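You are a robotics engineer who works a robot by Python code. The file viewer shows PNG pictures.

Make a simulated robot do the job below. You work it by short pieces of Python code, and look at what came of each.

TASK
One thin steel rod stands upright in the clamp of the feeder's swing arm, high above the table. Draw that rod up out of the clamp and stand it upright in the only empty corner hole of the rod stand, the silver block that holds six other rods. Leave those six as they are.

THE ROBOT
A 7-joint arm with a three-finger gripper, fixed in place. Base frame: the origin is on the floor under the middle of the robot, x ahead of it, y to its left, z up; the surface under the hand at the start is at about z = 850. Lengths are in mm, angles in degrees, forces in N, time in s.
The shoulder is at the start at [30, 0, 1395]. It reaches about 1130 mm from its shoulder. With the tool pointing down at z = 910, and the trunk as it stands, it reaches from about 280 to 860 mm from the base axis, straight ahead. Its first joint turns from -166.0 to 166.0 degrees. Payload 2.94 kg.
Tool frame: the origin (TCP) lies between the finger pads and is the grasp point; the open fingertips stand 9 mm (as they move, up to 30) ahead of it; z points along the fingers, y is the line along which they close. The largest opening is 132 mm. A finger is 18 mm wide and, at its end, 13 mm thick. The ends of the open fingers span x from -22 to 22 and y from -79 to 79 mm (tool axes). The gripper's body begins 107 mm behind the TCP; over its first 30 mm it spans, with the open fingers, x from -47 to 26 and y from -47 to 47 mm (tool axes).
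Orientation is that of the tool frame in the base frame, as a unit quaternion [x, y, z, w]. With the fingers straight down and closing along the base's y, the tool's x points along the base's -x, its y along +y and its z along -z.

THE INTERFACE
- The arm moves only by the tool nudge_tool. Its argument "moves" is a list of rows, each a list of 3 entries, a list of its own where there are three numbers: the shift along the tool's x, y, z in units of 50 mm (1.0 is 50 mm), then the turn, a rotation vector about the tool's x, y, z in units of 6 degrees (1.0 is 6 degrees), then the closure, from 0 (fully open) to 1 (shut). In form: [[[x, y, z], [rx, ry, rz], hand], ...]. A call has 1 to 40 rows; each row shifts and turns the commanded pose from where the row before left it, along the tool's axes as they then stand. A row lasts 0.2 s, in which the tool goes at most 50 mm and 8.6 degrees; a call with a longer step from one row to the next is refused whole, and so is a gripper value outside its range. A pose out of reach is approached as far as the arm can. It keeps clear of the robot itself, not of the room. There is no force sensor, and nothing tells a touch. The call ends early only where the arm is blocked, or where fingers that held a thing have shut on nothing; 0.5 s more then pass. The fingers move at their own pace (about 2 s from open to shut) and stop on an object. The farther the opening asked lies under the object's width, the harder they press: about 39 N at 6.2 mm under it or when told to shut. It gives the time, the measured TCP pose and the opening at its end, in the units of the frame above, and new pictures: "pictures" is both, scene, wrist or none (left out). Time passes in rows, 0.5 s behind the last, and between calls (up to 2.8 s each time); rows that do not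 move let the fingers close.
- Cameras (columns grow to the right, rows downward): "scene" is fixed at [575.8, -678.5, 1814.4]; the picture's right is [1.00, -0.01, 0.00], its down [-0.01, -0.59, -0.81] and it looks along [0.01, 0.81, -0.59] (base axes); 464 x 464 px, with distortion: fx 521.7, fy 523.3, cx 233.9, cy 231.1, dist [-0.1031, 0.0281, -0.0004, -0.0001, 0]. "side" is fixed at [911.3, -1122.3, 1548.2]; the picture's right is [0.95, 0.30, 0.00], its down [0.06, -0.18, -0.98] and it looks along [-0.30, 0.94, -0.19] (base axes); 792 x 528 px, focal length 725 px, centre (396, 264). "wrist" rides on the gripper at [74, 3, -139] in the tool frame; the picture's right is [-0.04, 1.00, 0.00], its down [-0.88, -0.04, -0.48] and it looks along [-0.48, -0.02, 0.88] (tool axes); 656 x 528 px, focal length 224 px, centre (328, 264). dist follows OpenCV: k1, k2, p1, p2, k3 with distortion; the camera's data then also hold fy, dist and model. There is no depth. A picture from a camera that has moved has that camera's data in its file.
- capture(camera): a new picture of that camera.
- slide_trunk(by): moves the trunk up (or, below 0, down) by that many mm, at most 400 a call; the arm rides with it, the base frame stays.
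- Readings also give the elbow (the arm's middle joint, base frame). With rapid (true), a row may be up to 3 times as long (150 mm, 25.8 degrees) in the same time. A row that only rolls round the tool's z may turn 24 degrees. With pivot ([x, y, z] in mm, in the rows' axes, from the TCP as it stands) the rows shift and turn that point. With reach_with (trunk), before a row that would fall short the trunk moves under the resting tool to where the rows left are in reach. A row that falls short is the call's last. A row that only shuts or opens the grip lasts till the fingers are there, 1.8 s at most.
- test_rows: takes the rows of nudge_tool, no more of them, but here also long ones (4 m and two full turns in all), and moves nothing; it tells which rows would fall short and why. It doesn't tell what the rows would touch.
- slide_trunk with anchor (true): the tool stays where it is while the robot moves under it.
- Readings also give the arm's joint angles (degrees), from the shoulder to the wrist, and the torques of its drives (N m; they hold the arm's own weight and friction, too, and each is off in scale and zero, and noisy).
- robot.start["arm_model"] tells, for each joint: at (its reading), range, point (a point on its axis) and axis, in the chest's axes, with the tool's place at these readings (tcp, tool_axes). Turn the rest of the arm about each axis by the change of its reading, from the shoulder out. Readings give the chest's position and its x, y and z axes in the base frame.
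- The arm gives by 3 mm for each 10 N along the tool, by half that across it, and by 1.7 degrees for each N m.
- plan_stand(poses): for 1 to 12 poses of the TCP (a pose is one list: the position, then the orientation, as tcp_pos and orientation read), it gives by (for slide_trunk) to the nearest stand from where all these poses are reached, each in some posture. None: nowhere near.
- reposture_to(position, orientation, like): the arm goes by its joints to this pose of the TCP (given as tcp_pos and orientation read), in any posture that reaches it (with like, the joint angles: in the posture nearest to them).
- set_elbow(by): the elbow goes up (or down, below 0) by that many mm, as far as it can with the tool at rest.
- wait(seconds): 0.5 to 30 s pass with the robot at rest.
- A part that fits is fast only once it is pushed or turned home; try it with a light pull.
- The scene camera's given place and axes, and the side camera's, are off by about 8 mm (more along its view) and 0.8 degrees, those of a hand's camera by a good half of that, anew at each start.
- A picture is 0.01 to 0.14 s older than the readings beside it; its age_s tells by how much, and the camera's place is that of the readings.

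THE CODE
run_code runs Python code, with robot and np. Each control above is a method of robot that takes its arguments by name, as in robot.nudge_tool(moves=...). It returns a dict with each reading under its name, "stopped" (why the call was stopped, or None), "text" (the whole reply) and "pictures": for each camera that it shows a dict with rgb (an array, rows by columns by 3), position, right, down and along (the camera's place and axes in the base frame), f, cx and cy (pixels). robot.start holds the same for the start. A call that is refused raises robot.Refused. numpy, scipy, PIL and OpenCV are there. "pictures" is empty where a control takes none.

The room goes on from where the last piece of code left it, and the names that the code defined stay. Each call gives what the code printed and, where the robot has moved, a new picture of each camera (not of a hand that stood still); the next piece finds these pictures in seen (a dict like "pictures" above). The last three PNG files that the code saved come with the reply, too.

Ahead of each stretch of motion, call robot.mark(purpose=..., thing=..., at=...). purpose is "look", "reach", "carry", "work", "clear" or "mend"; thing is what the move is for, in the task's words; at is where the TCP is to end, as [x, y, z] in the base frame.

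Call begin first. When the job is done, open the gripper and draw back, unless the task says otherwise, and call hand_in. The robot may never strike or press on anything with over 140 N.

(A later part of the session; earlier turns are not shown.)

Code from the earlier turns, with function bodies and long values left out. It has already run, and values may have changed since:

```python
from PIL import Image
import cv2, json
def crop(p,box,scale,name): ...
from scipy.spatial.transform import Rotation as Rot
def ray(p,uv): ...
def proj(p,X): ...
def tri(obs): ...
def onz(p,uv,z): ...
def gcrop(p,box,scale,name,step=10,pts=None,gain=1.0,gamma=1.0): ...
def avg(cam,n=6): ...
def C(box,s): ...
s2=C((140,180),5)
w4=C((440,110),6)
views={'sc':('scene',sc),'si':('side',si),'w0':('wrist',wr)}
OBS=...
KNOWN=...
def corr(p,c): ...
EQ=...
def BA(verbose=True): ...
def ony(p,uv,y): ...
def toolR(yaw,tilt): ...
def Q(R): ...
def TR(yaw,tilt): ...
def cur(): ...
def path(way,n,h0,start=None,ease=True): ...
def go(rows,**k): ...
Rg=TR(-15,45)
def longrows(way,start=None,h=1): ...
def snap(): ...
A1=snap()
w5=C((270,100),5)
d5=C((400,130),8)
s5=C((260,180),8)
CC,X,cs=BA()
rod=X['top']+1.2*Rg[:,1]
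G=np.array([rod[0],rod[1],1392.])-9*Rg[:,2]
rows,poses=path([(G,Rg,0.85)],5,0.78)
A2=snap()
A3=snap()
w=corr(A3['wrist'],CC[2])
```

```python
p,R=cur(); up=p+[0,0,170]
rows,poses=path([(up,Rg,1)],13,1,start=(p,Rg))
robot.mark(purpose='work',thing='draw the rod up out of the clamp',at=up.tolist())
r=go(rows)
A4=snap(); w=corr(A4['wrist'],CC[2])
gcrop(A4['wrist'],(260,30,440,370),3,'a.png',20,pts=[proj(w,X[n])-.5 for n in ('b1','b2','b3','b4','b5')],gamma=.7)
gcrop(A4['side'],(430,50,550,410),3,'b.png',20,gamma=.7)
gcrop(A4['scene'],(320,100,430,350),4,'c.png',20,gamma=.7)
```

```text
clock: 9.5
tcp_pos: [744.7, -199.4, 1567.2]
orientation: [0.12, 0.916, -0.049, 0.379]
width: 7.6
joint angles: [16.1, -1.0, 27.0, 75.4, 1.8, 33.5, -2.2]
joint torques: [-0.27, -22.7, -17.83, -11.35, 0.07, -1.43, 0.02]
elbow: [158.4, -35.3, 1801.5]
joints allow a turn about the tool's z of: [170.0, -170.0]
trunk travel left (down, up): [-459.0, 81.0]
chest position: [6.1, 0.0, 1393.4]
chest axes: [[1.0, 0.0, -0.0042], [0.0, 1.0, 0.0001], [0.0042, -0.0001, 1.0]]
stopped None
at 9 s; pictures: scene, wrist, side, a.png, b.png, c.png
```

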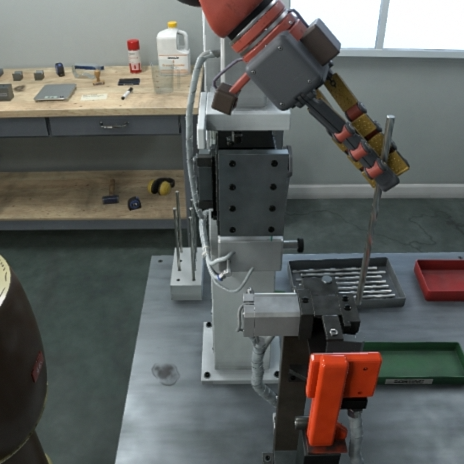

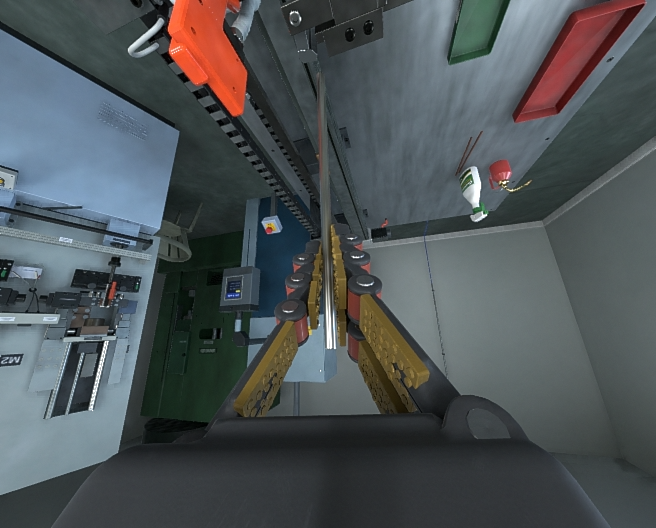

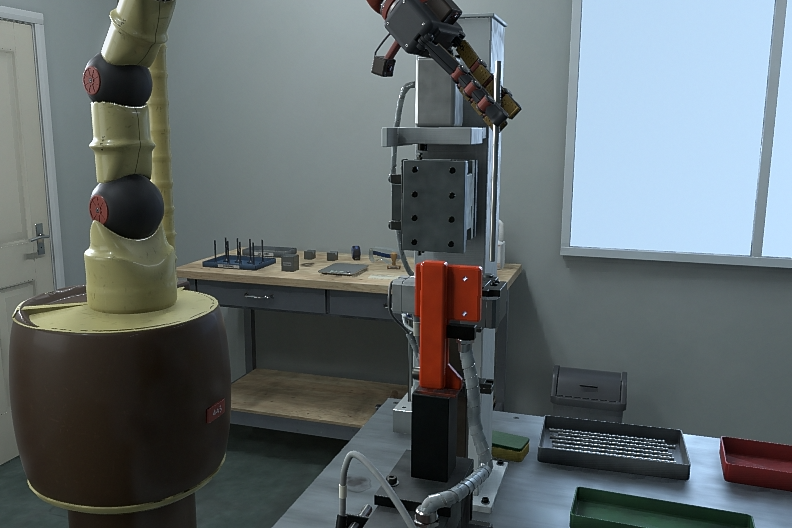

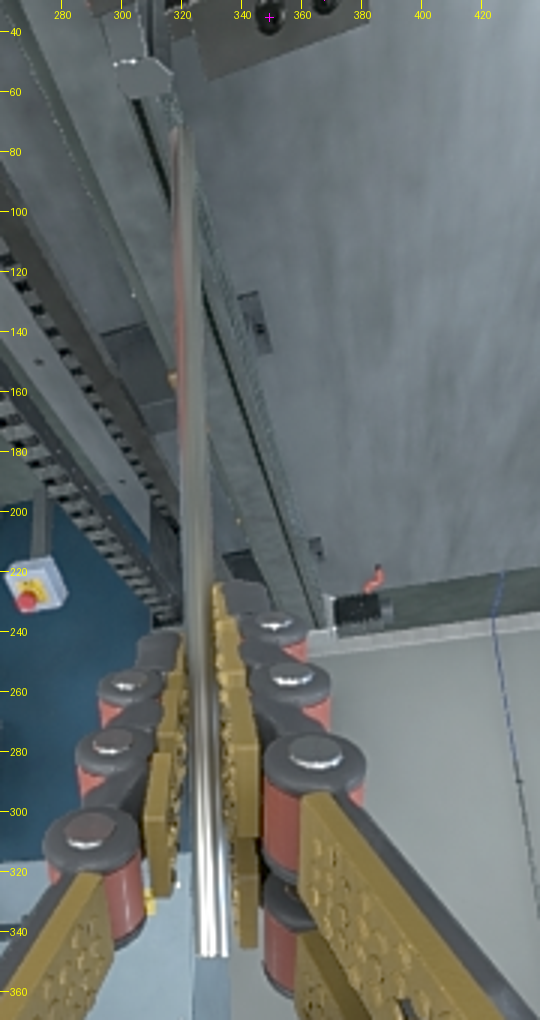

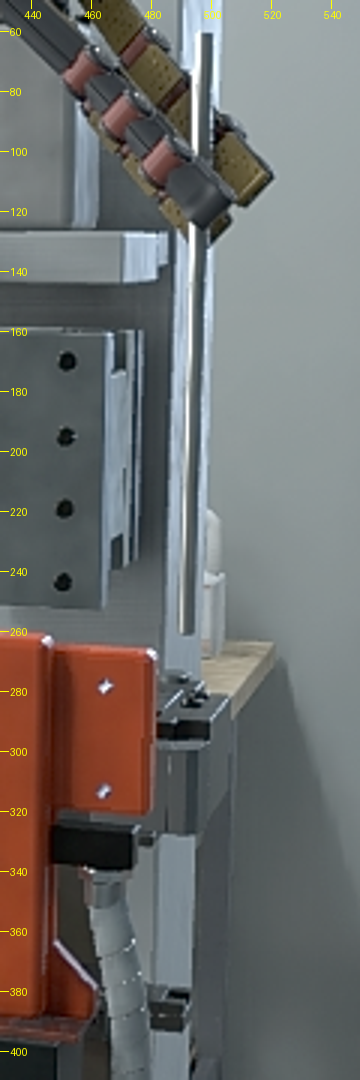

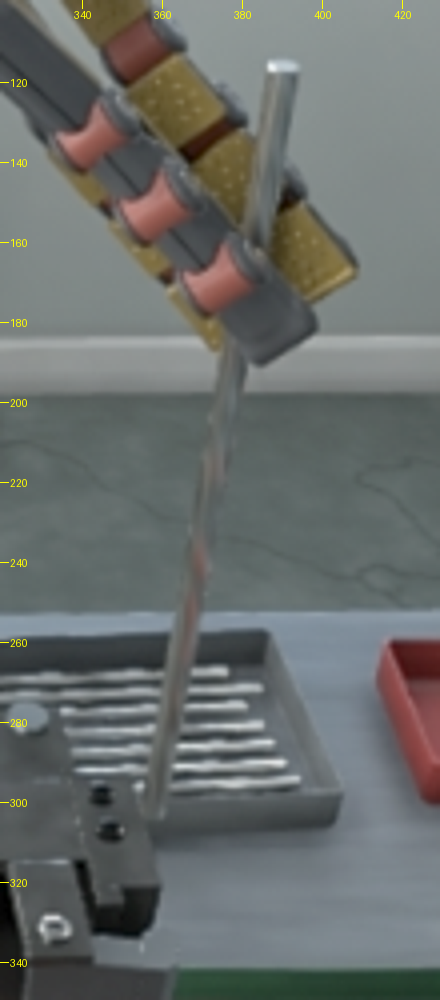

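```python
def multi(items,name):
    ims=[]
    for it in items:
        gcrop(*it[:3],'/tmp/t.jpg.png',**(it[3] if len(it)>3 else {})); ims.append(Image.open('/tmp/t.jpg.png').copy())
    W=sum(i.width for i in ims)+5*len(ims);H=max(i.height for i in ims)
    o=Image.new('RGB',(W,H));x=0
    for i in ims: o.paste(i,(x,0));x+=i.width+5
    o.save(name)
multi([(A4['side'],(480,245,505,270),16),(A4['side'],(485,50,510,75),16),(A4['scene'],(347,290,372,315),16)],'a.png')
multi([(A4['wrist'],(280,0,390,100),8),(A4['scene'],(378,105,403,130),16)],'b.png')
```

```text
at 9 s; pictures: a.png, t.jpg.png, b.png
```

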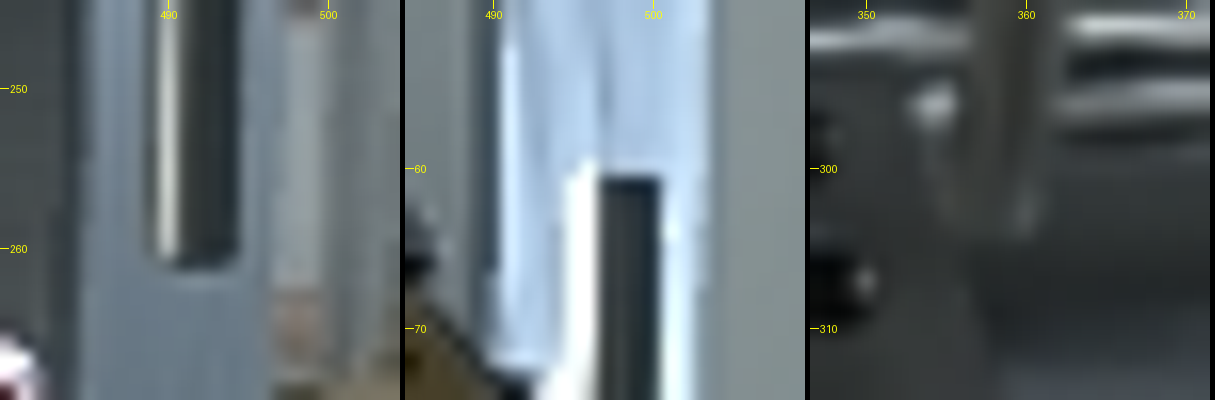

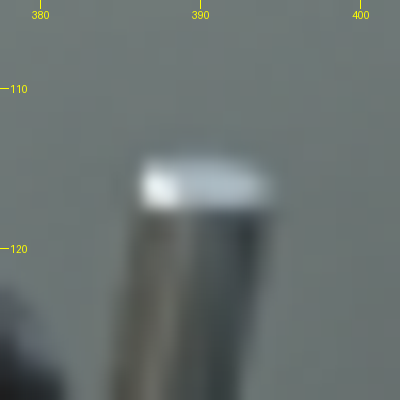

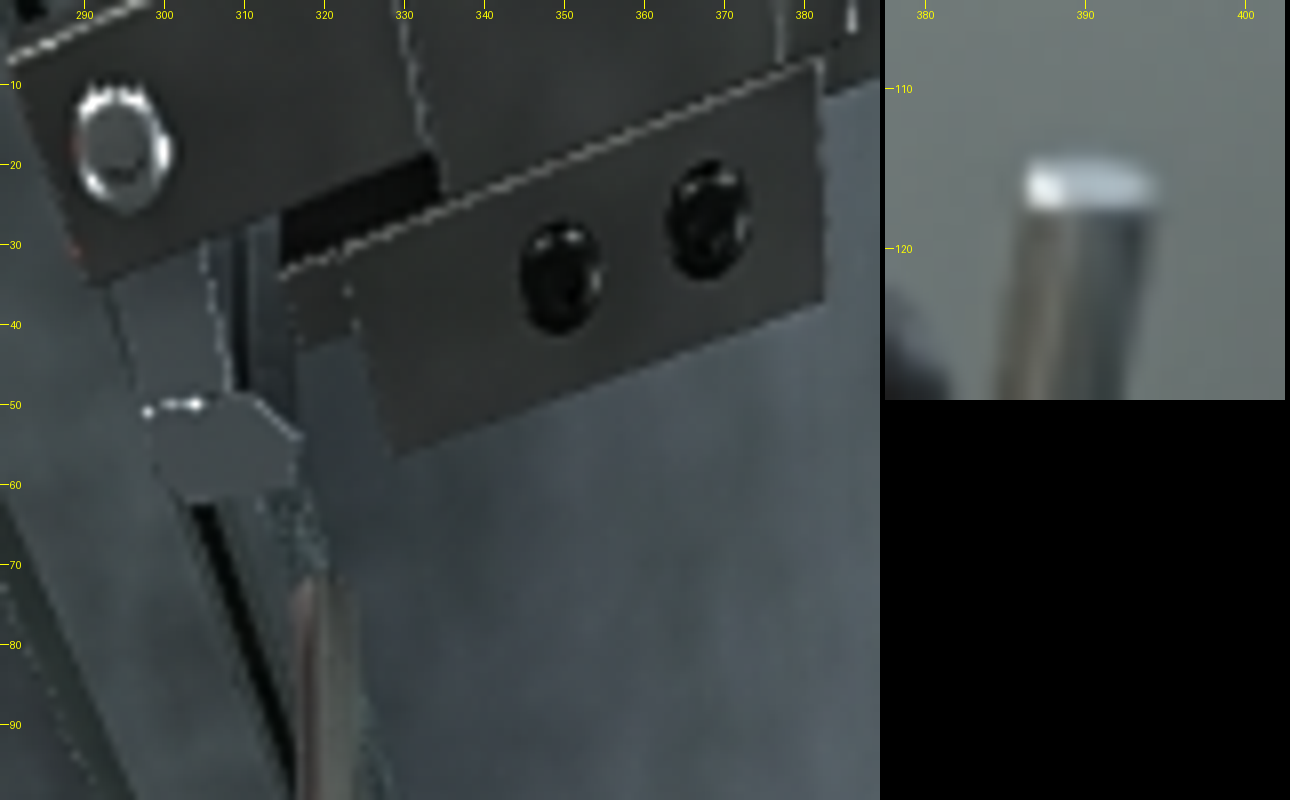

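```python
import io
def gimg(p,box,scale,**k):
    b=io.BytesIO(); b.name='x.bmp'; gcrop(p,box,scale,b,**k); b.seek(0); return Image.open(b).copy()
def multi(items,name):
    ims=[gimg(*it[:3],**(it[3] if len(it)>3 else {})) for it in items]
    o=Image.new('RGB',(sum(i.width for i in ims)+5*len(ims),max(i.height for i in ims)));x=0
    for i in ims: o.paste(i,(x,0));x+=i.width+5
    o.save(name)
w6=C((260,100),4); w7=C((280,0),8)
views['w2']=('wrist',A2['wrist']); views['w4']=('wrist',A4['wrist'])
for n,uv in dict(top=(282,992),b1=(128,297),b3=(476,38),b4=(511,307),b5=(412,327)).items(): OBS[n]['w2']=w6(*uv)
OBS['b2']['w2']=(456,144.5)
for n,uv in dict(b1=(122,152),b4=(708,220),b5=(560,277)).items(): OBS[n]['w4']=w7(*uv)
OBS['tip4']={'si':(492.1,261.2),'sc':(358.2,303.2),'w4':(320.7,75)}
OBS['top4']={'si':(498.06,61.1),'sc':(390.7,116.5),'w4':(331.2,348.2)}
CC,X,cs=BA(False); print(CC.round(2))
for n in ('top','top4','tip4','hole','h01','h10','rt01'): print(n,X[n].round(1),{v:(proj(cs[v],X[n])-uv).round(1).tolist() for v,uv in OBS[n].items()})
tipT=A4['R'].T@(X['tip4']-A4['tcp']); topT=A4['R'].T@(X['top4']-A4['tcp']); print(tipT,topT,np.linalg.norm(tipT-topT))
Rp=TR(30,45)
hov=X['hole']+[0,0,45]-Rp@tipT; print(hov)
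way=[([560,-175,1565],TR(-15,45),1),([440,-70,1520],TR(-8,45),1),([405,120,1390],TR(14,45),1),([415,310,1220],TR(28,45),1),(hov,Rp,1)]
rows,poses=path(way,30,1)
for (p,R),r in zip(poses,rows): print(p.round(),(p+R@tipT).round(),(p-270*R[:,2]).round(),round(np.linalg.norm(r[0])*50),round(np.linalg.norm(r[1])*6,1))
print(robot.test_rows(moves=rows+longrows([(hov-[0,0,100],Rp)],poses[-1]))['text'])
```

```text
[[  6.63  -2.76 -10.74   0.91   0.12   0.07]
 [ -2.49   4.14   5.75   0.11  -0.01  -0.33]
 [ -0.85  -3.7    1.59  -0.04   0.11  -0.11]]
top [ 747.7 -201.9 1451.4] {'sc': [0.0, -0.4], 'si': [0.1, -0.4], 'w0': [-0.5, -0.1], 'w1': [-0.3, -0.1], 'w2': [0.2, -0.3]}
top4 [ 746.9 -201.8 1621.1] {'si': [-0.1, 0.0], 'sc': [0.1, -0.0], 'w4': [0.0, -0.0]}
tip4 [ 747.6 -203.3 1371.3] {'si': [0.0, 0.0], 'sc': [-0.1, 0.0], 'w4': [0.0, 0.1]}
hole [448.6 397.1 902.9] {'sc': [-0.1, 0.1], 'si': [0.1, 0.1], 'w0': [0.1, 0.0]}
h01 [448.8 439.3 902.8] {'sc': [-0.1, 0.2], 'si': [-0.1, -0.1], 'w0': [0.1, 0.3]}
h10 [491.3 397.  902.8] {'sc': [0.1, 0.3], 'w0': [0.3, -0.1]}
rt01 [ 448.4  439.9 1104.4] {'sc': [-0.2, -0.1], 'w0': [-0.0, 0.1]}
[135.69598734  -3.29031524 141.34019269] [-40.04060179  -1.73826663 -36.26049806] 249.85548416361496
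[ 443.50589186  397.96446631 1143.74964735]
[ 738. -199. 1567.] [ 741. -203. 1371.] [ 554. -151. 1758.] 6 0.0
[ 723. -199. 1567.] [ 726. -203. 1371.] [ 539. -150. 1758.] 15 0.0
[ 700. -198. 1567.] [ 703. -202. 1371.] [ 516. -149. 1758.] 23 0.0
[ 669. -195. 1567.] [ 672. -199. 1371.] [ 485. -146. 1758.] 31 0.0
[ 632. -190. 1566.] [ 635. -194. 1371.] [ 447. -141. 1757.] 38 0.0
[ 597. -184. 1566.] [ 600. -188. 1370.] [ 412. -134. 1757.] 36 0.0
[ 564. -176. 1565.] [ 567. -180. 1369.] [ 379. -127. 1756.] 34 0.0
[ 532. -163. 1562.] [ 535. -168. 1366.] [ 346. -118. 1753.] 35 1.4
[ 499. -142. 1553.] [ 502. -146. 1357.] [ 312. -102. 1744.] 40 1.6
[ 469. -114. 1541.] [ 473. -118. 1345.] [ 282.  -80. 1732.] 42 1.6
[ 448.  -86. 1528.] [ 451.  -89. 1332.] [ 259.  -56. 1719.] 39 1.6
[ 436.  -58. 1514.] [ 440.  -62. 1318.] [ 246.  -37. 1705.] 33 2.4
[ 427.  -30. 1497.] [ 431.  -33. 1301.] [ 236.  -20. 1688.] 35 3.5
[ 419.    1. 1477.] [ 424.   -2. 1281.] [ 229.   -1. 1668.] 37 3.5
[ 413.   33. 1455.] [ 417.   30. 1259.] [ 223.   19. 1646.] 39 3.5
[ 409.   65. 1432.] [ 413.   62. 1236.] [ 219.   39. 1623.] 40 3.5
[ 406.   96. 1409.] [ 410.   93. 1213.] [ 218.   59. 1600.] 39 3.5
[ 405.  125. 1386.] [ 410.  123. 1190.] [ 220.   78. 1577.] 38 3.2
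[ 405.  154. 1362.] [ 410.  152. 1166.] [ 222.  100. 1553.] 37 2.0
[ 406.  182. 1338.] [ 411.  180. 1142.] [ 225.  122. 1529.] 37 2.0
[ 407.  210. 1312.] [ 412.  208. 1116.] [ 228.  143. 1503.] 38 2.0
[ 409.  237. 1287.] [ 414.  236. 1091.] [ 233.  164. 1478.] 38 2.0
[ 411.  265. 1261.] [ 416.  263. 1065.] [ 237.  185. 1452.] 37 2.0
[ 413.  292. 1236.] [ 418.  291. 1040.] [ 243.  206. 1427.] 37 2.0
[ 416.  319. 1212.] [ 421.  318. 1016.] [ 248.  229. 1403.] 37 1.6
[ 423.  347. 1188.] [428. 346. 992.] [ 256.  255. 1379.] 37 0.6
[ 431.  368. 1169.] [436. 367. 973.] [ 265.  275. 1360.] 30 0.5
[ 438.  384. 1156.] [443. 383. 960.] [ 272.  290. 1347.] 22 0.4
[ 442.  394. 1147.] [447. 393. 951.] [ 276.  299. 1338.] 14 0.2
[ 444.  398. 1144.] [449. 397. 948.] [ 278.  303. 1335.] 6 0.1
every row is in reach
at 9 s; pictures: scene, wrist, side
```

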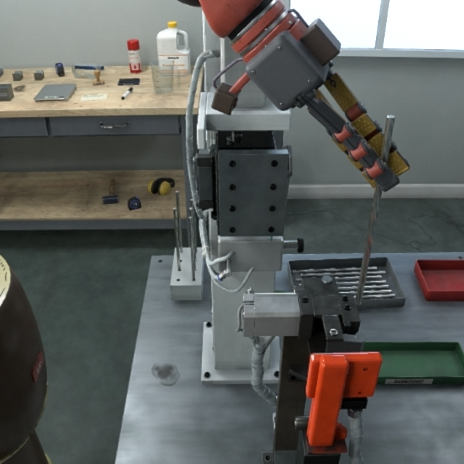

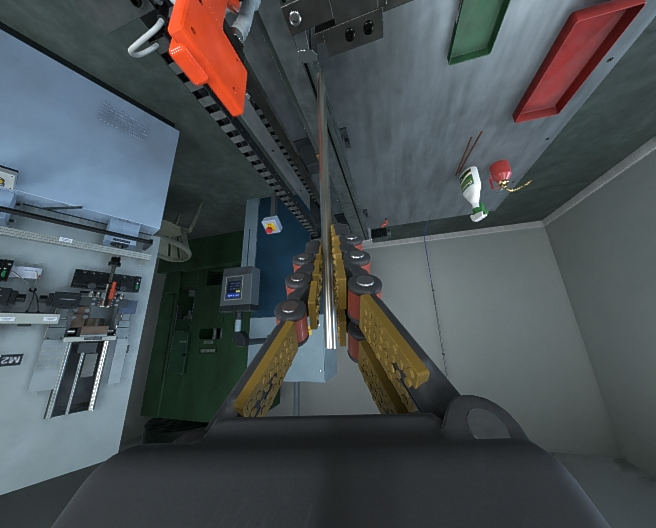

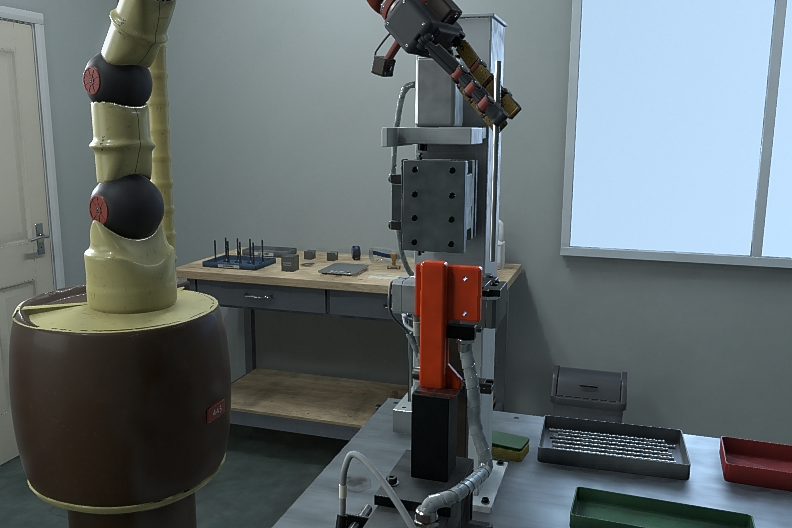

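```python
hov=X['hole']+[0,0,40]-Rp@tipT
way=[([560,-175,1567],TR(-15,45),1),([450,-75,1520],TR(-8,45),1),([420,120,1385],TR(14,45),1),([422,310,1220],TR(28,45),1),(hov,Rp,1)]
rows,poses=path(way,28,1)
t=robot.test_rows(moves=rows)['text'];print(t,max(np.linalg.norm(r[0]) for r in rows))
assert 'every row' in t
robot.mark(purpose='carry',thing='the rod to the empty corner hole of the rod stand',at=hov.tolist())
r=go(rows)
A5=snap(); w=corr(A5['wrist'],CC[2])
tp=A5['tcp']+A5['R']@tipT
gcrop(A5['wrist'],(250,0,470,260),4,'a.png',20,pts=[proj(w,X[n])-.5 for n in ('hole','h01','h10','st0','st1','st2','rt01','rt03','rt10','rt11','rt12')]+[proj(w,tp)-.5])
multi([(A5['side'],(380,360,430,440),10,dict(pts=[proj(cs['si'],tp)-.5])),(A5['scene'],(160,225,210,305),10,dict(pts=[proj(cs['sc'],tp)-.5]))],'b.png')
```

```text
every row is in reach 0.9033715877998602
clock: 15.5
tcp_pos: [444.6, 399.4, 1137.5]
orientation: [-0.235, 0.894, 0.097, 0.369]
width: 7.0
joint angles: [-50.7, -27.8, 95.0, 77.5, -117.4, 16.6, 133.7]
joint torques: [-0.08, -15.98, -18.31, -7.88, -0.35, 0.76, 0.02]
elbow: [103.0, 92.7, 1643.8]
joints allow a turn about the tool's z of: [40.0, -340.0]
trunk travel left (down, up): [-459.0, 81.0]
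chest position: [2.2, 3.7, 1396.3]
chest axes: [[1.0, 0.0, -0.0025], [0.0, 1.0, -0.0032], [0.0025, 0.0032, 1.0]]
stopped None
at 15 s; pictures: scene, wrist, side, a.png, b.png
```

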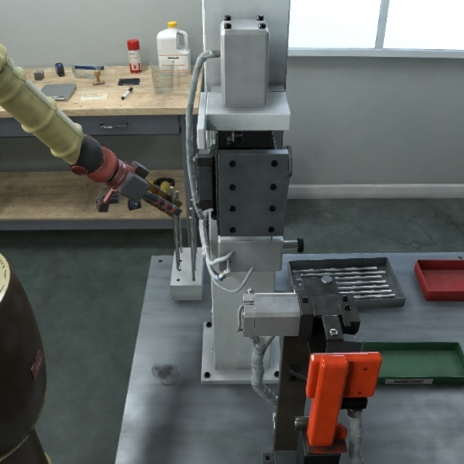

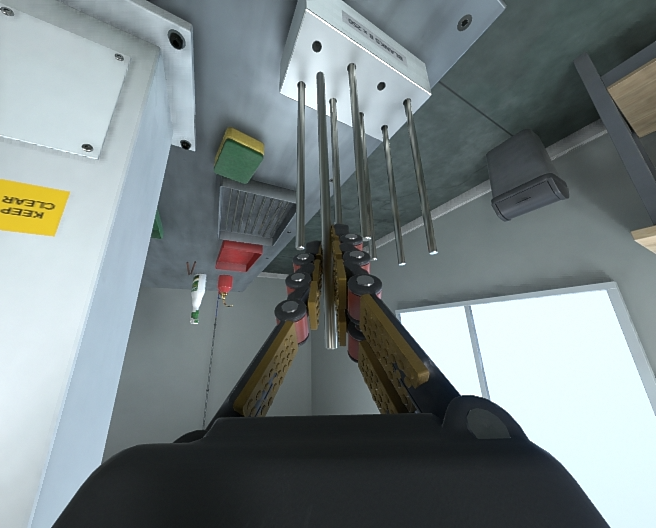

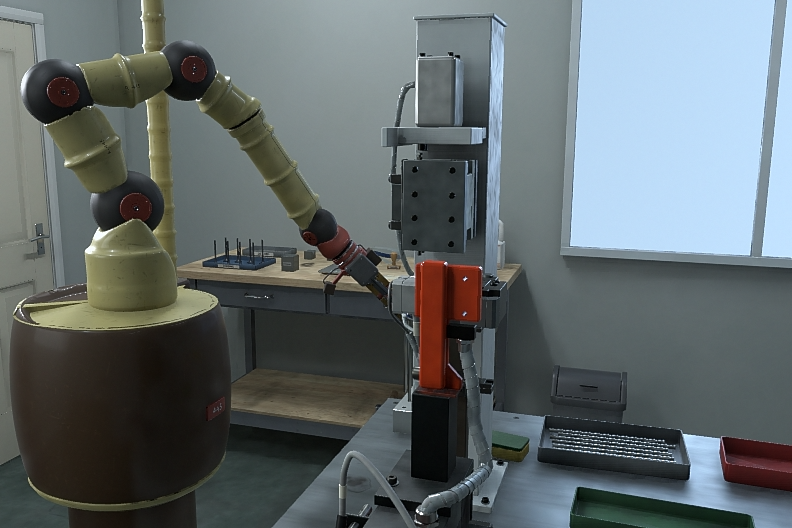

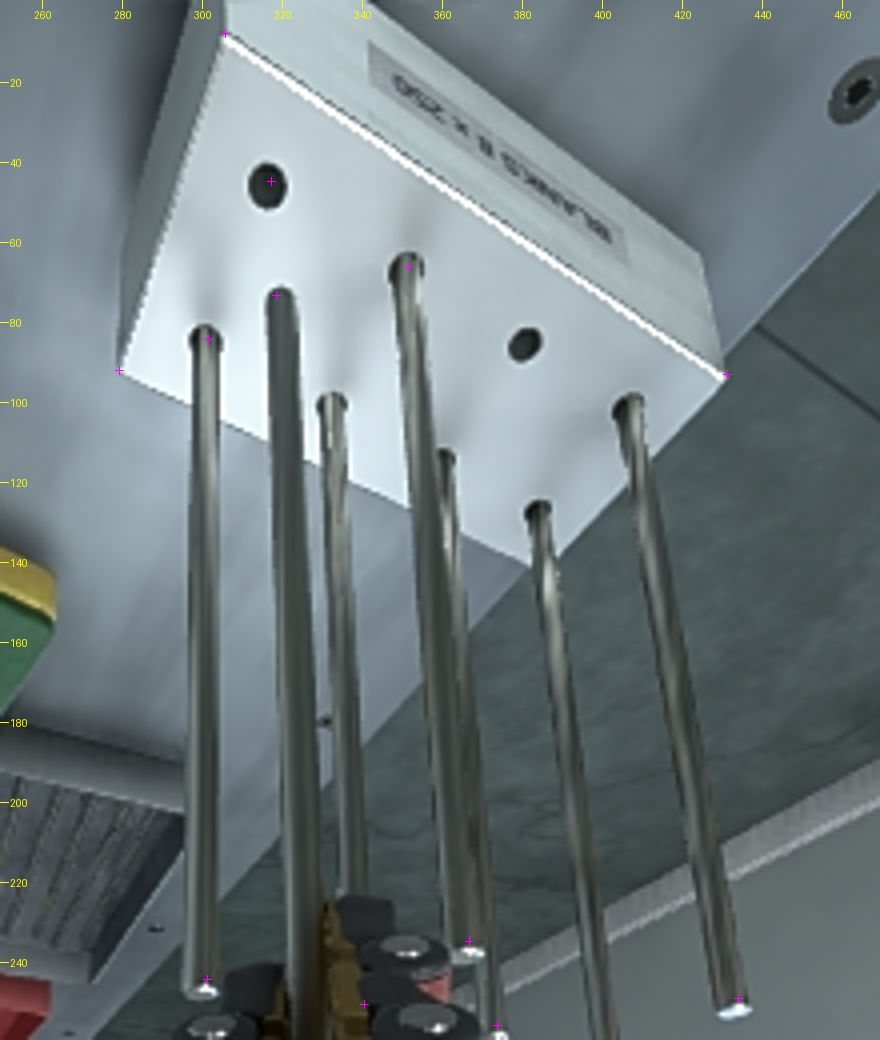

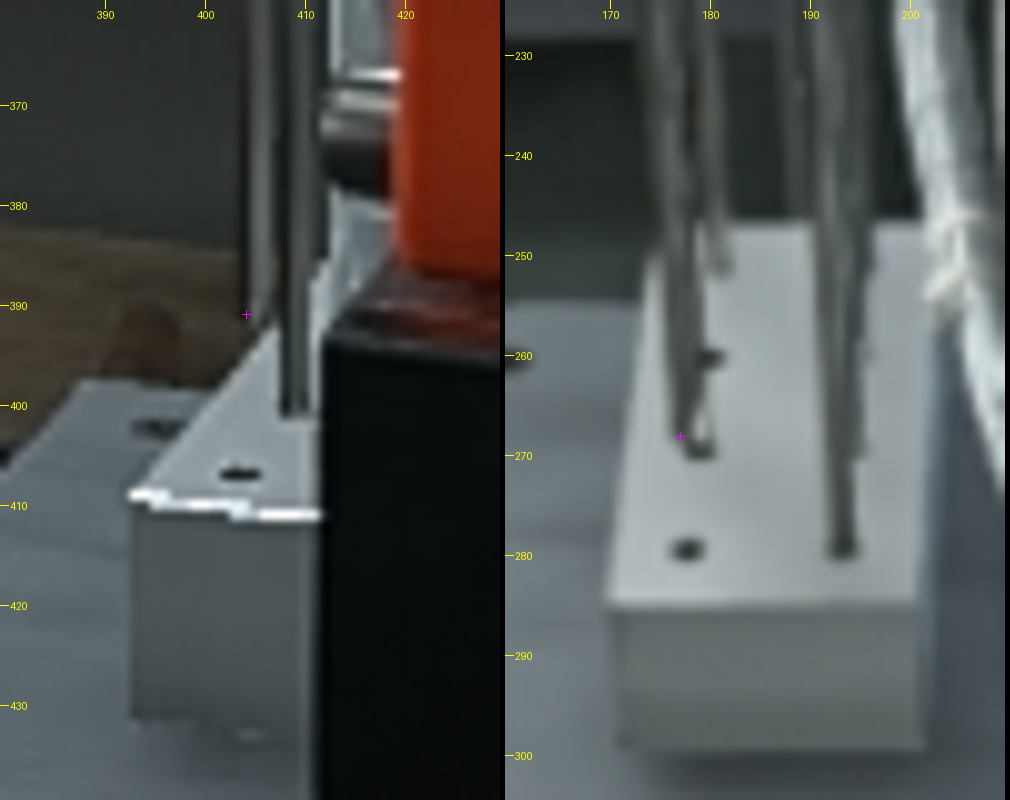

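```python
gcrop(A5['wrist'],(270,0,370,110),10,'a.png',10)
gcrop(A5['wrist'],(350,50,450,150),10,'b.png',10)
gcrop(A5['wrist'],(285,220,445,280),7,'c.png',10)
from scipy.ndimage import map_coordinates, gaussian_filter
def gray(p): return p['f32'].mean(2)
def edges_radial(p,c,angs,r0,r1):
    g=gray(p);o=[]
    for a in np.radians(angs):
        rr=np.arange(r0,r1,.05); d=np.array([np.cos(a),np.sin(a)])
        v=map_coordinates(g,[c[1]-.5+rr*d[1],c[0]-.5+rr*d[0]],order=3)
        i=np.argmax(np.gradient(v)); o.append(np.array(c)+rr[i]*d)
    return np.array(o)
for c in [(317,46.5),(381.3,86)]:
    e=edges_radial(A5['wrist'],c,np.arange(0,360,10),2,8); print(cv2.fitEllipse(e.astype(np.float32)))
e=edges_radial(A5['wrist'],(320.5,76),np.arange(170,371,10),1.5,7); print(e.round(2))
g=gray(A5['wrist'])
for v in (78,82,86,90,95,100,105): print(v,g[v,313:329].round())
print(g[66:80,320].round())
```

```text
((316.9106750488281, 46.61835479736328), (9.692693710327148, 11.457297325134277), 175.203857421875)
((381.2630615234375, 86.21336364746094), (7.218420028686523, 9.457749366760254), 41.6838264465332)
[[316.22  76.76]
 [316.35  76.  ]
 [316.56  75.31]
 [316.74  74.63]
 [316.91  73.92]
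 [317.28  73.3 ]
 [317.77  72.74]
 [318.35  72.28]
 [319.03  71.96]
 [319.76  71.81]
 [320.5   71.75]
 [321.22  71.91]
 [321.9   72.15]
 [322.52  72.49]
 [322.94  73.09]
 [323.26  73.69]
 [323.49  74.27]
 [323.55  74.89]
 [323.7   75.44]
 [323.85  76.  ]
 [323.85  76.59]]
78 [235. 238. 247. 144.  64.  76.  82.  86.  75.  77. 114. 174. 228. 220. 215. 213.]
82 [238. 241. 247. 177.  73.  75.  81.  85.  78.  79.  92. 140. 240. 226. 220. 217.]
86 [240. 241. 247. 217.  85.  72.  81.  84.  78.  80.  72.  95. 250. 232. 225. 222.]
90 [242. 242. 247. 246.  93.  70.  81.  83.  79.  78.  70.  97. 234. 237. 228. 224.]
95 [245. 245. 248. 254. 101.  74.  80.  82.  78.  76.  67. 103. 209. 238. 229. 222.]
100 [245. 244. 248. 254. 106.  83.  79.  79.  76.  72.  62.  86. 169. 237. 232. 240.]
105 [243. 243. 246. 253. 150.  77.  77.  78.  75.  72.  65.  72. 124. 249. 236. 239.]
[230. 230. 230. 233. 237. 172.  77.  81.  87.  87.  86.  85.  86.  85.]
at 15 s; pictures: a.png, b.png, c.png
```

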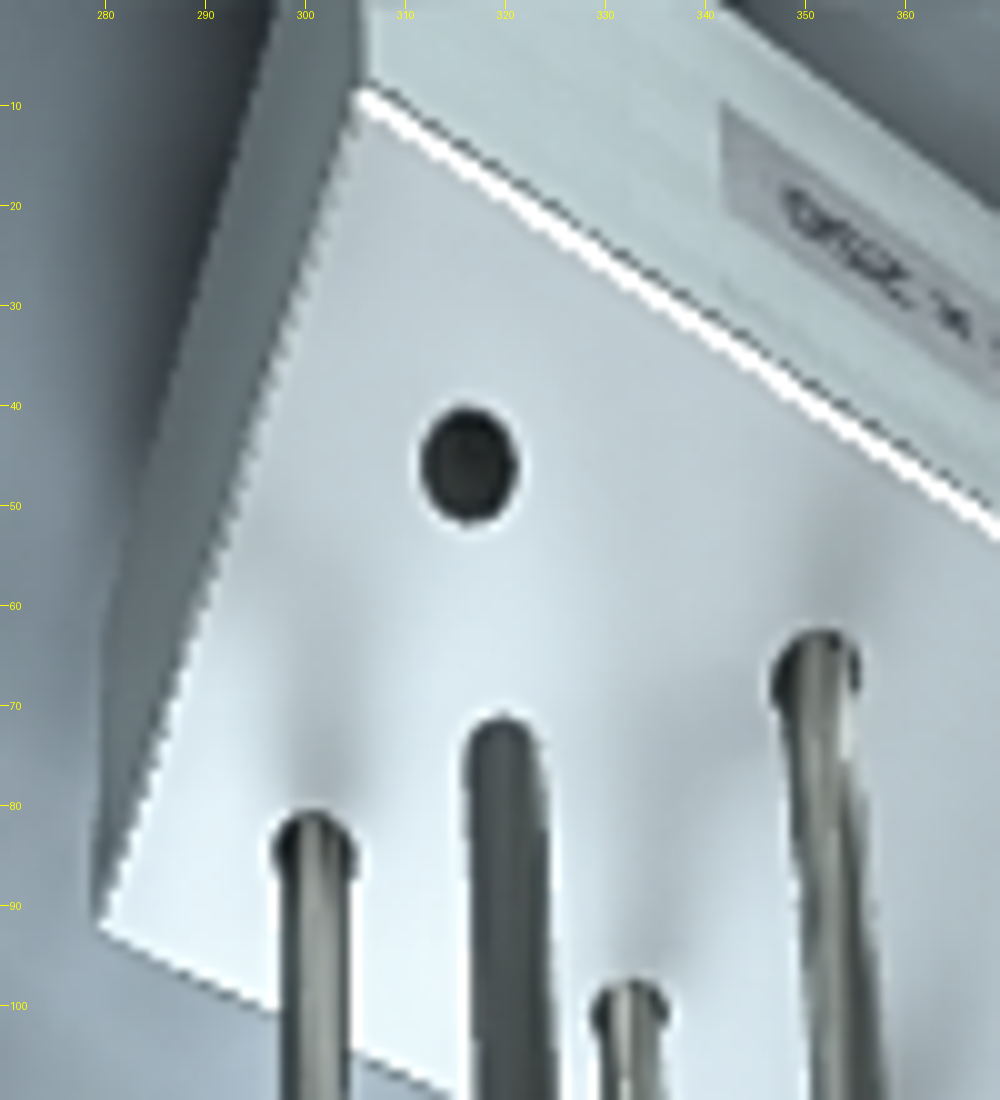

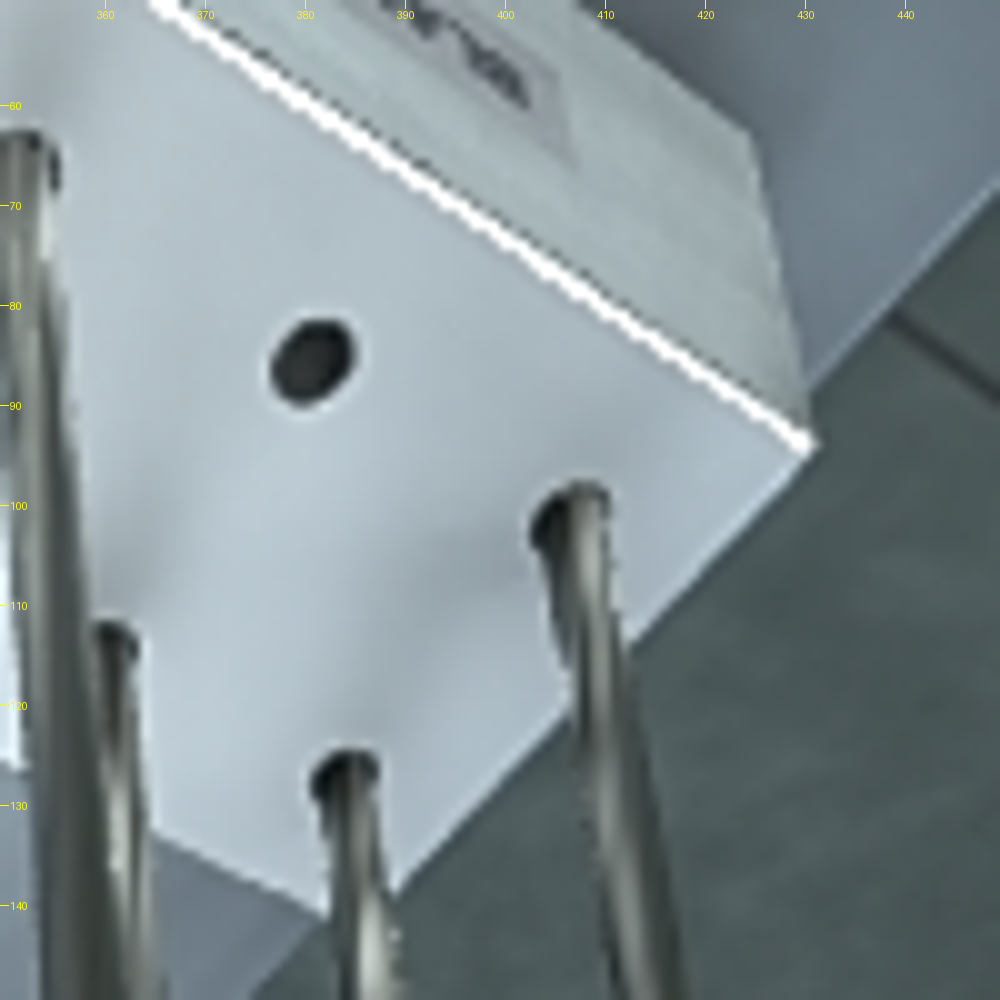

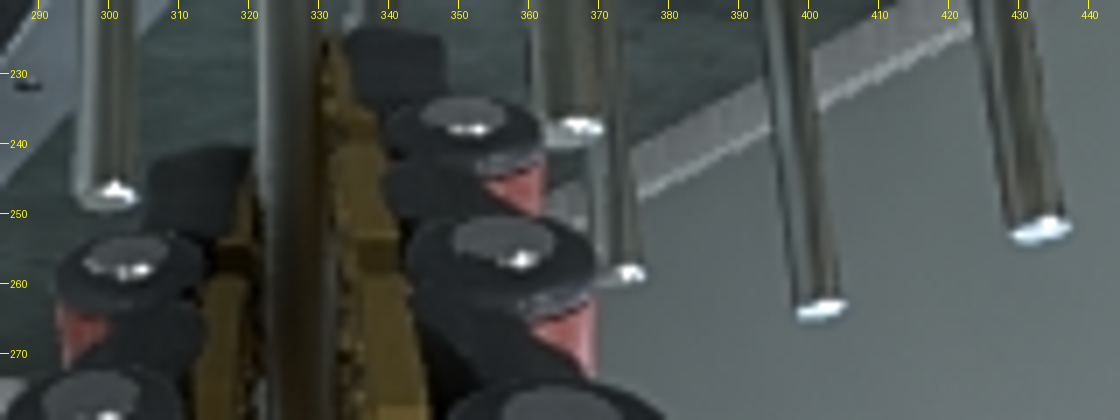

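```python
wa=C((270,0),10); wb=C((350,50),10); wc=C((285,220),7)
views['w5']=('wrist',A5['wrist'])
for n,uv in dict(hole=(316.91,46.62),h01=wa(816,678),h10=wa(314,855),st0=wa(358,90),st1=wa(95,928),st2=wb(818,443),rt01=wc(569,131),rt03=wc(1040,229),rt10=wc(106,196),rt12=wc(619,276),ts=(464.6,23)).items(): OBS[n]['w5']=uv
OBS['h02']={'w5':(381.26,86.21),'sc':s2(202.5,404.5),'w0':w4(413,212)}
EQ[0][0].append('h02')
CC,X,cs=BA(False); print(CC.round(2))
for n in ('hole','h01','h02','h10','st0','st1','st2','rt01','rt03','rt10','rt12','ts','tip4','top4'): print(n,X[n].round(1),{v:(proj(cs[v],X[n])-uv).round(1).tolist() for v,uv in OBS[n].items()})
dtip=np.linalg.norm(X['tip4']-cs['w4']['position']); dtop=np.linalg.norm(X['top4']-cs['w4']['position'])
def along(p,uv,d): o,r=ray(p,uv); return o+d*r
tip5=along(cs['w5'],(320.1,76),dtip); top5=along(cs['w5'],(331.2,348.2),dtop)
print(dtip,dtop,tip5,top5,np.linalg.norm(top5-tip5),'off',tip5-X['hole'])
print(proj(cs['si'],tip5),proj(cs['sc'],tip5))
multi([(A5['side'],(390,370,420,420),16,dict(pts=[proj(cs['si'],tip5)-.5],gamma=.7)),(A5['scene'],(165,245,195,295),16,dict(pts=[proj(cs['sc'],tip5)-.5]))],'a.png')
multi([(A5['scene'],(155,175,195,235),12,dict(pts=[proj(cs['sc'],top5)-.5])),(A5['wrist'],(315,325,345,365),12),(A4['wrist'],(315,325,345,365),12)],'b.png')
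```

```text
[[  6.97  -1.57 -10.63   1.     0.06   0.08]
 [ -1.66   6.27   7.19   0.23  -0.07  -0.33]
 [ -0.98  -3.99   1.51  -0.01   0.14  -0.1 ]]
hole [448.1 395.8 905.4] {'sc': [0.0, 0.2], 'si': [0.1, 0.1], 'w0': [0.1, 0.1], 'w5': [0.1, -0.1]}
h01 [448.1 437.7 905.3] {'sc': [0.0, 0.3], 'si': [-0.1, -0.1], 'w0': [0.0, 0.3], 'w5': [0.1, -0.0]}
h02 [448.1 479.9 905.3] {'w5': [0.2, -0.1], 'sc': [-0.1, -0.1], 'w0': [-0.4, 0.6]}
h10 [490.2 395.7 905.3] {'sc': [0.1, 0.4], 'w0': [0.2, -0.2], 'w5': [-0.0, 0.1]}
st0 [427.9 375.2 905.2] {'sc': [0.1, -0.2], 'si': [0.2, 0.0], 'w0': [0.2, -0.4], 'w5': [-0.1, 0.0]}
st1 [510.1 375.4 905.2] {'sc': [-0.4, -0.3], 'w0': [-0.1, -0.1], 'w5': [-0.1, 0.2]}
st2 [427.5 541.9 905.3] {'sc': [0.1, 0.2], 'w0': [0.0, -0.2], 'w5': [0.0, 0.1]}
rt01 [ 447.7  437.6 1107.6] {'sc': [-0.2, -0.3], 'w0': [0.1, 0.1], 'w5': [-0.1, -0.1]}
rt03 [ 447.9  521.7 1107.8] {'sc': [-0.2, -0.2], 'w0': [-0.0, 0.2], 'w5': [0.0, -0.1]}
rt10 [ 489.9  395.6 1107.6] {'sc': [-0.1, 0.1], 'w0': [0.1, 0.1], 'w5': [-0.0, 0.0]}
rt12 [ 489.4  478.9 1107.8] {'sc': [0.0, -0.2], 'w0': [0.1, 0.0], 'w5': [-0.1, -0.2]}
ts [379.1 548.5 851.2] {'sc': [-0.0, 0.1], 'si': [-0.1, 0.0], 'w0': [-0.0, 0.0], 'w5': [0.0, 0.1]}
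tip4 [ 747.2 -203.2 1371.1] {'si': [0.0, 0.0], 'sc': [-0.2, 0.0], 'w4': [0.0, 0.1]}
top4 [ 746.7 -201.9 1620.7] {'si': [-0.0, -0.1], 'sc': [0.0, -0.0], 'w4': [0.0, -0.0]}
285.7621827650306 156.2535076003235 [450.05036723 399.52359005 941.7137305 ] [ 448.32303252  401.59592443 1191.00912892] 249.3099956360127 off [ 1.94173183  3.7055946  36.35263536]
[405.53970089 392.00863875] [178.3076264  268.75322362]
at 15 s; pictures: a.png, b.png
```

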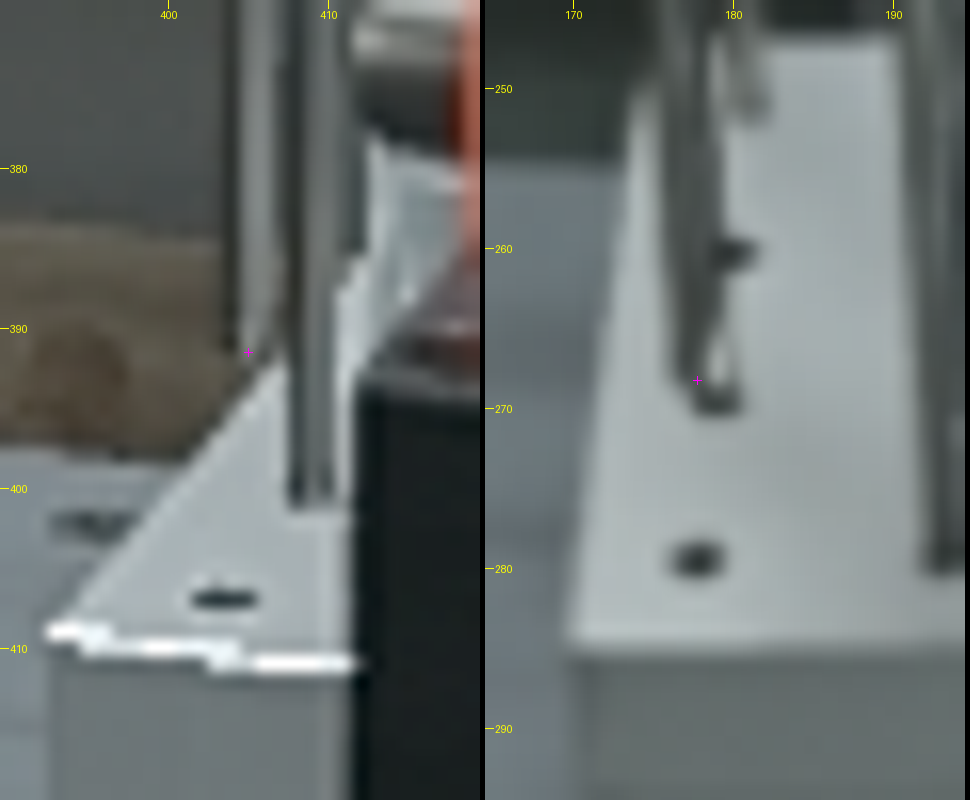

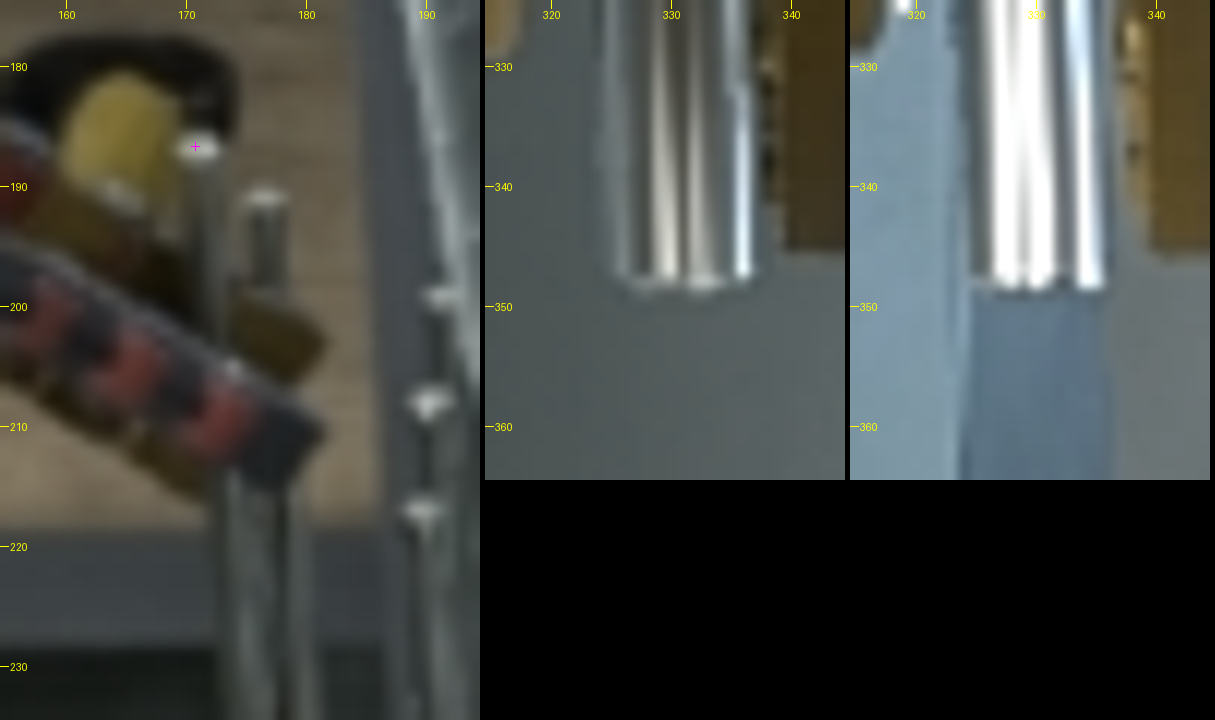

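```python
vert=np.array([-.3,-.2,202.]);vert/=np.linalg.norm(vert)
ax=(top5-tip5)/np.linalg.norm(top5-tip5)
dR=Rot.from_rotvec(np.cross(ax,vert)).as_matrix()
p,R=cur()
tgt=X['hole']+[0,0,10]+dR@(p-tip5)
rows,poses=path([(tgt,dR@R,1)],5,1)
print(tgt,robot.test_rows(moves=rows+longrows([(tgt-[0,0,60],dR@R)],poses[-1]))['text'])
robot.mark(purpose='carry',thing='the rod to the empty corner hole of the rod stand',at=tgt.tolist())
r=go(rows)
A6=snap(); w=corr(A6['wrist'],CC[2])
gcrop(A6['wrist'],(270,10,450,160),6,'a.png',10,pts=[proj(w,X[n])-.5 for n in ('hole','h01','h02','h10','st0','st1','st2')])
multi([(A6['side'],(390,370,420,420),16,dict(gamma=.7)),(A6['scene'],(165,245,195,295),16)],'b.png')
```

```text
[ 443.72408629  393.87294983 1111.16451091] every row is in reach
clock: 17.5
tcp_pos: [443.9, 393.5, 1112.8]
orientation: [-0.238, 0.893, 0.102, 0.368]
width: 7.0
joint angles: [-49.8, -25.3, 96.5, 76.7, -129.5, 17.6, 145.3]
joint torques: [-0.47, -15.81, -18.05, -7.13, -0.17, 1.0, -0.01]
elbow: [115.1, 98.6, 1634.8]
joints allow a turn about the tool's z of: [30.0, -350.0]
trunk travel left (down, up): [-459.0, 81.0]
chest position: [2.0, 3.3, 1396.3]
chest axes: [[1.0, 0.0, -0.0023], [0.0, 1.0, -0.0029], [0.0023, 0.0029, 1.0]]
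stopped None
at 17 s; pictures: scene, wrist, side, a.png, b.png
```

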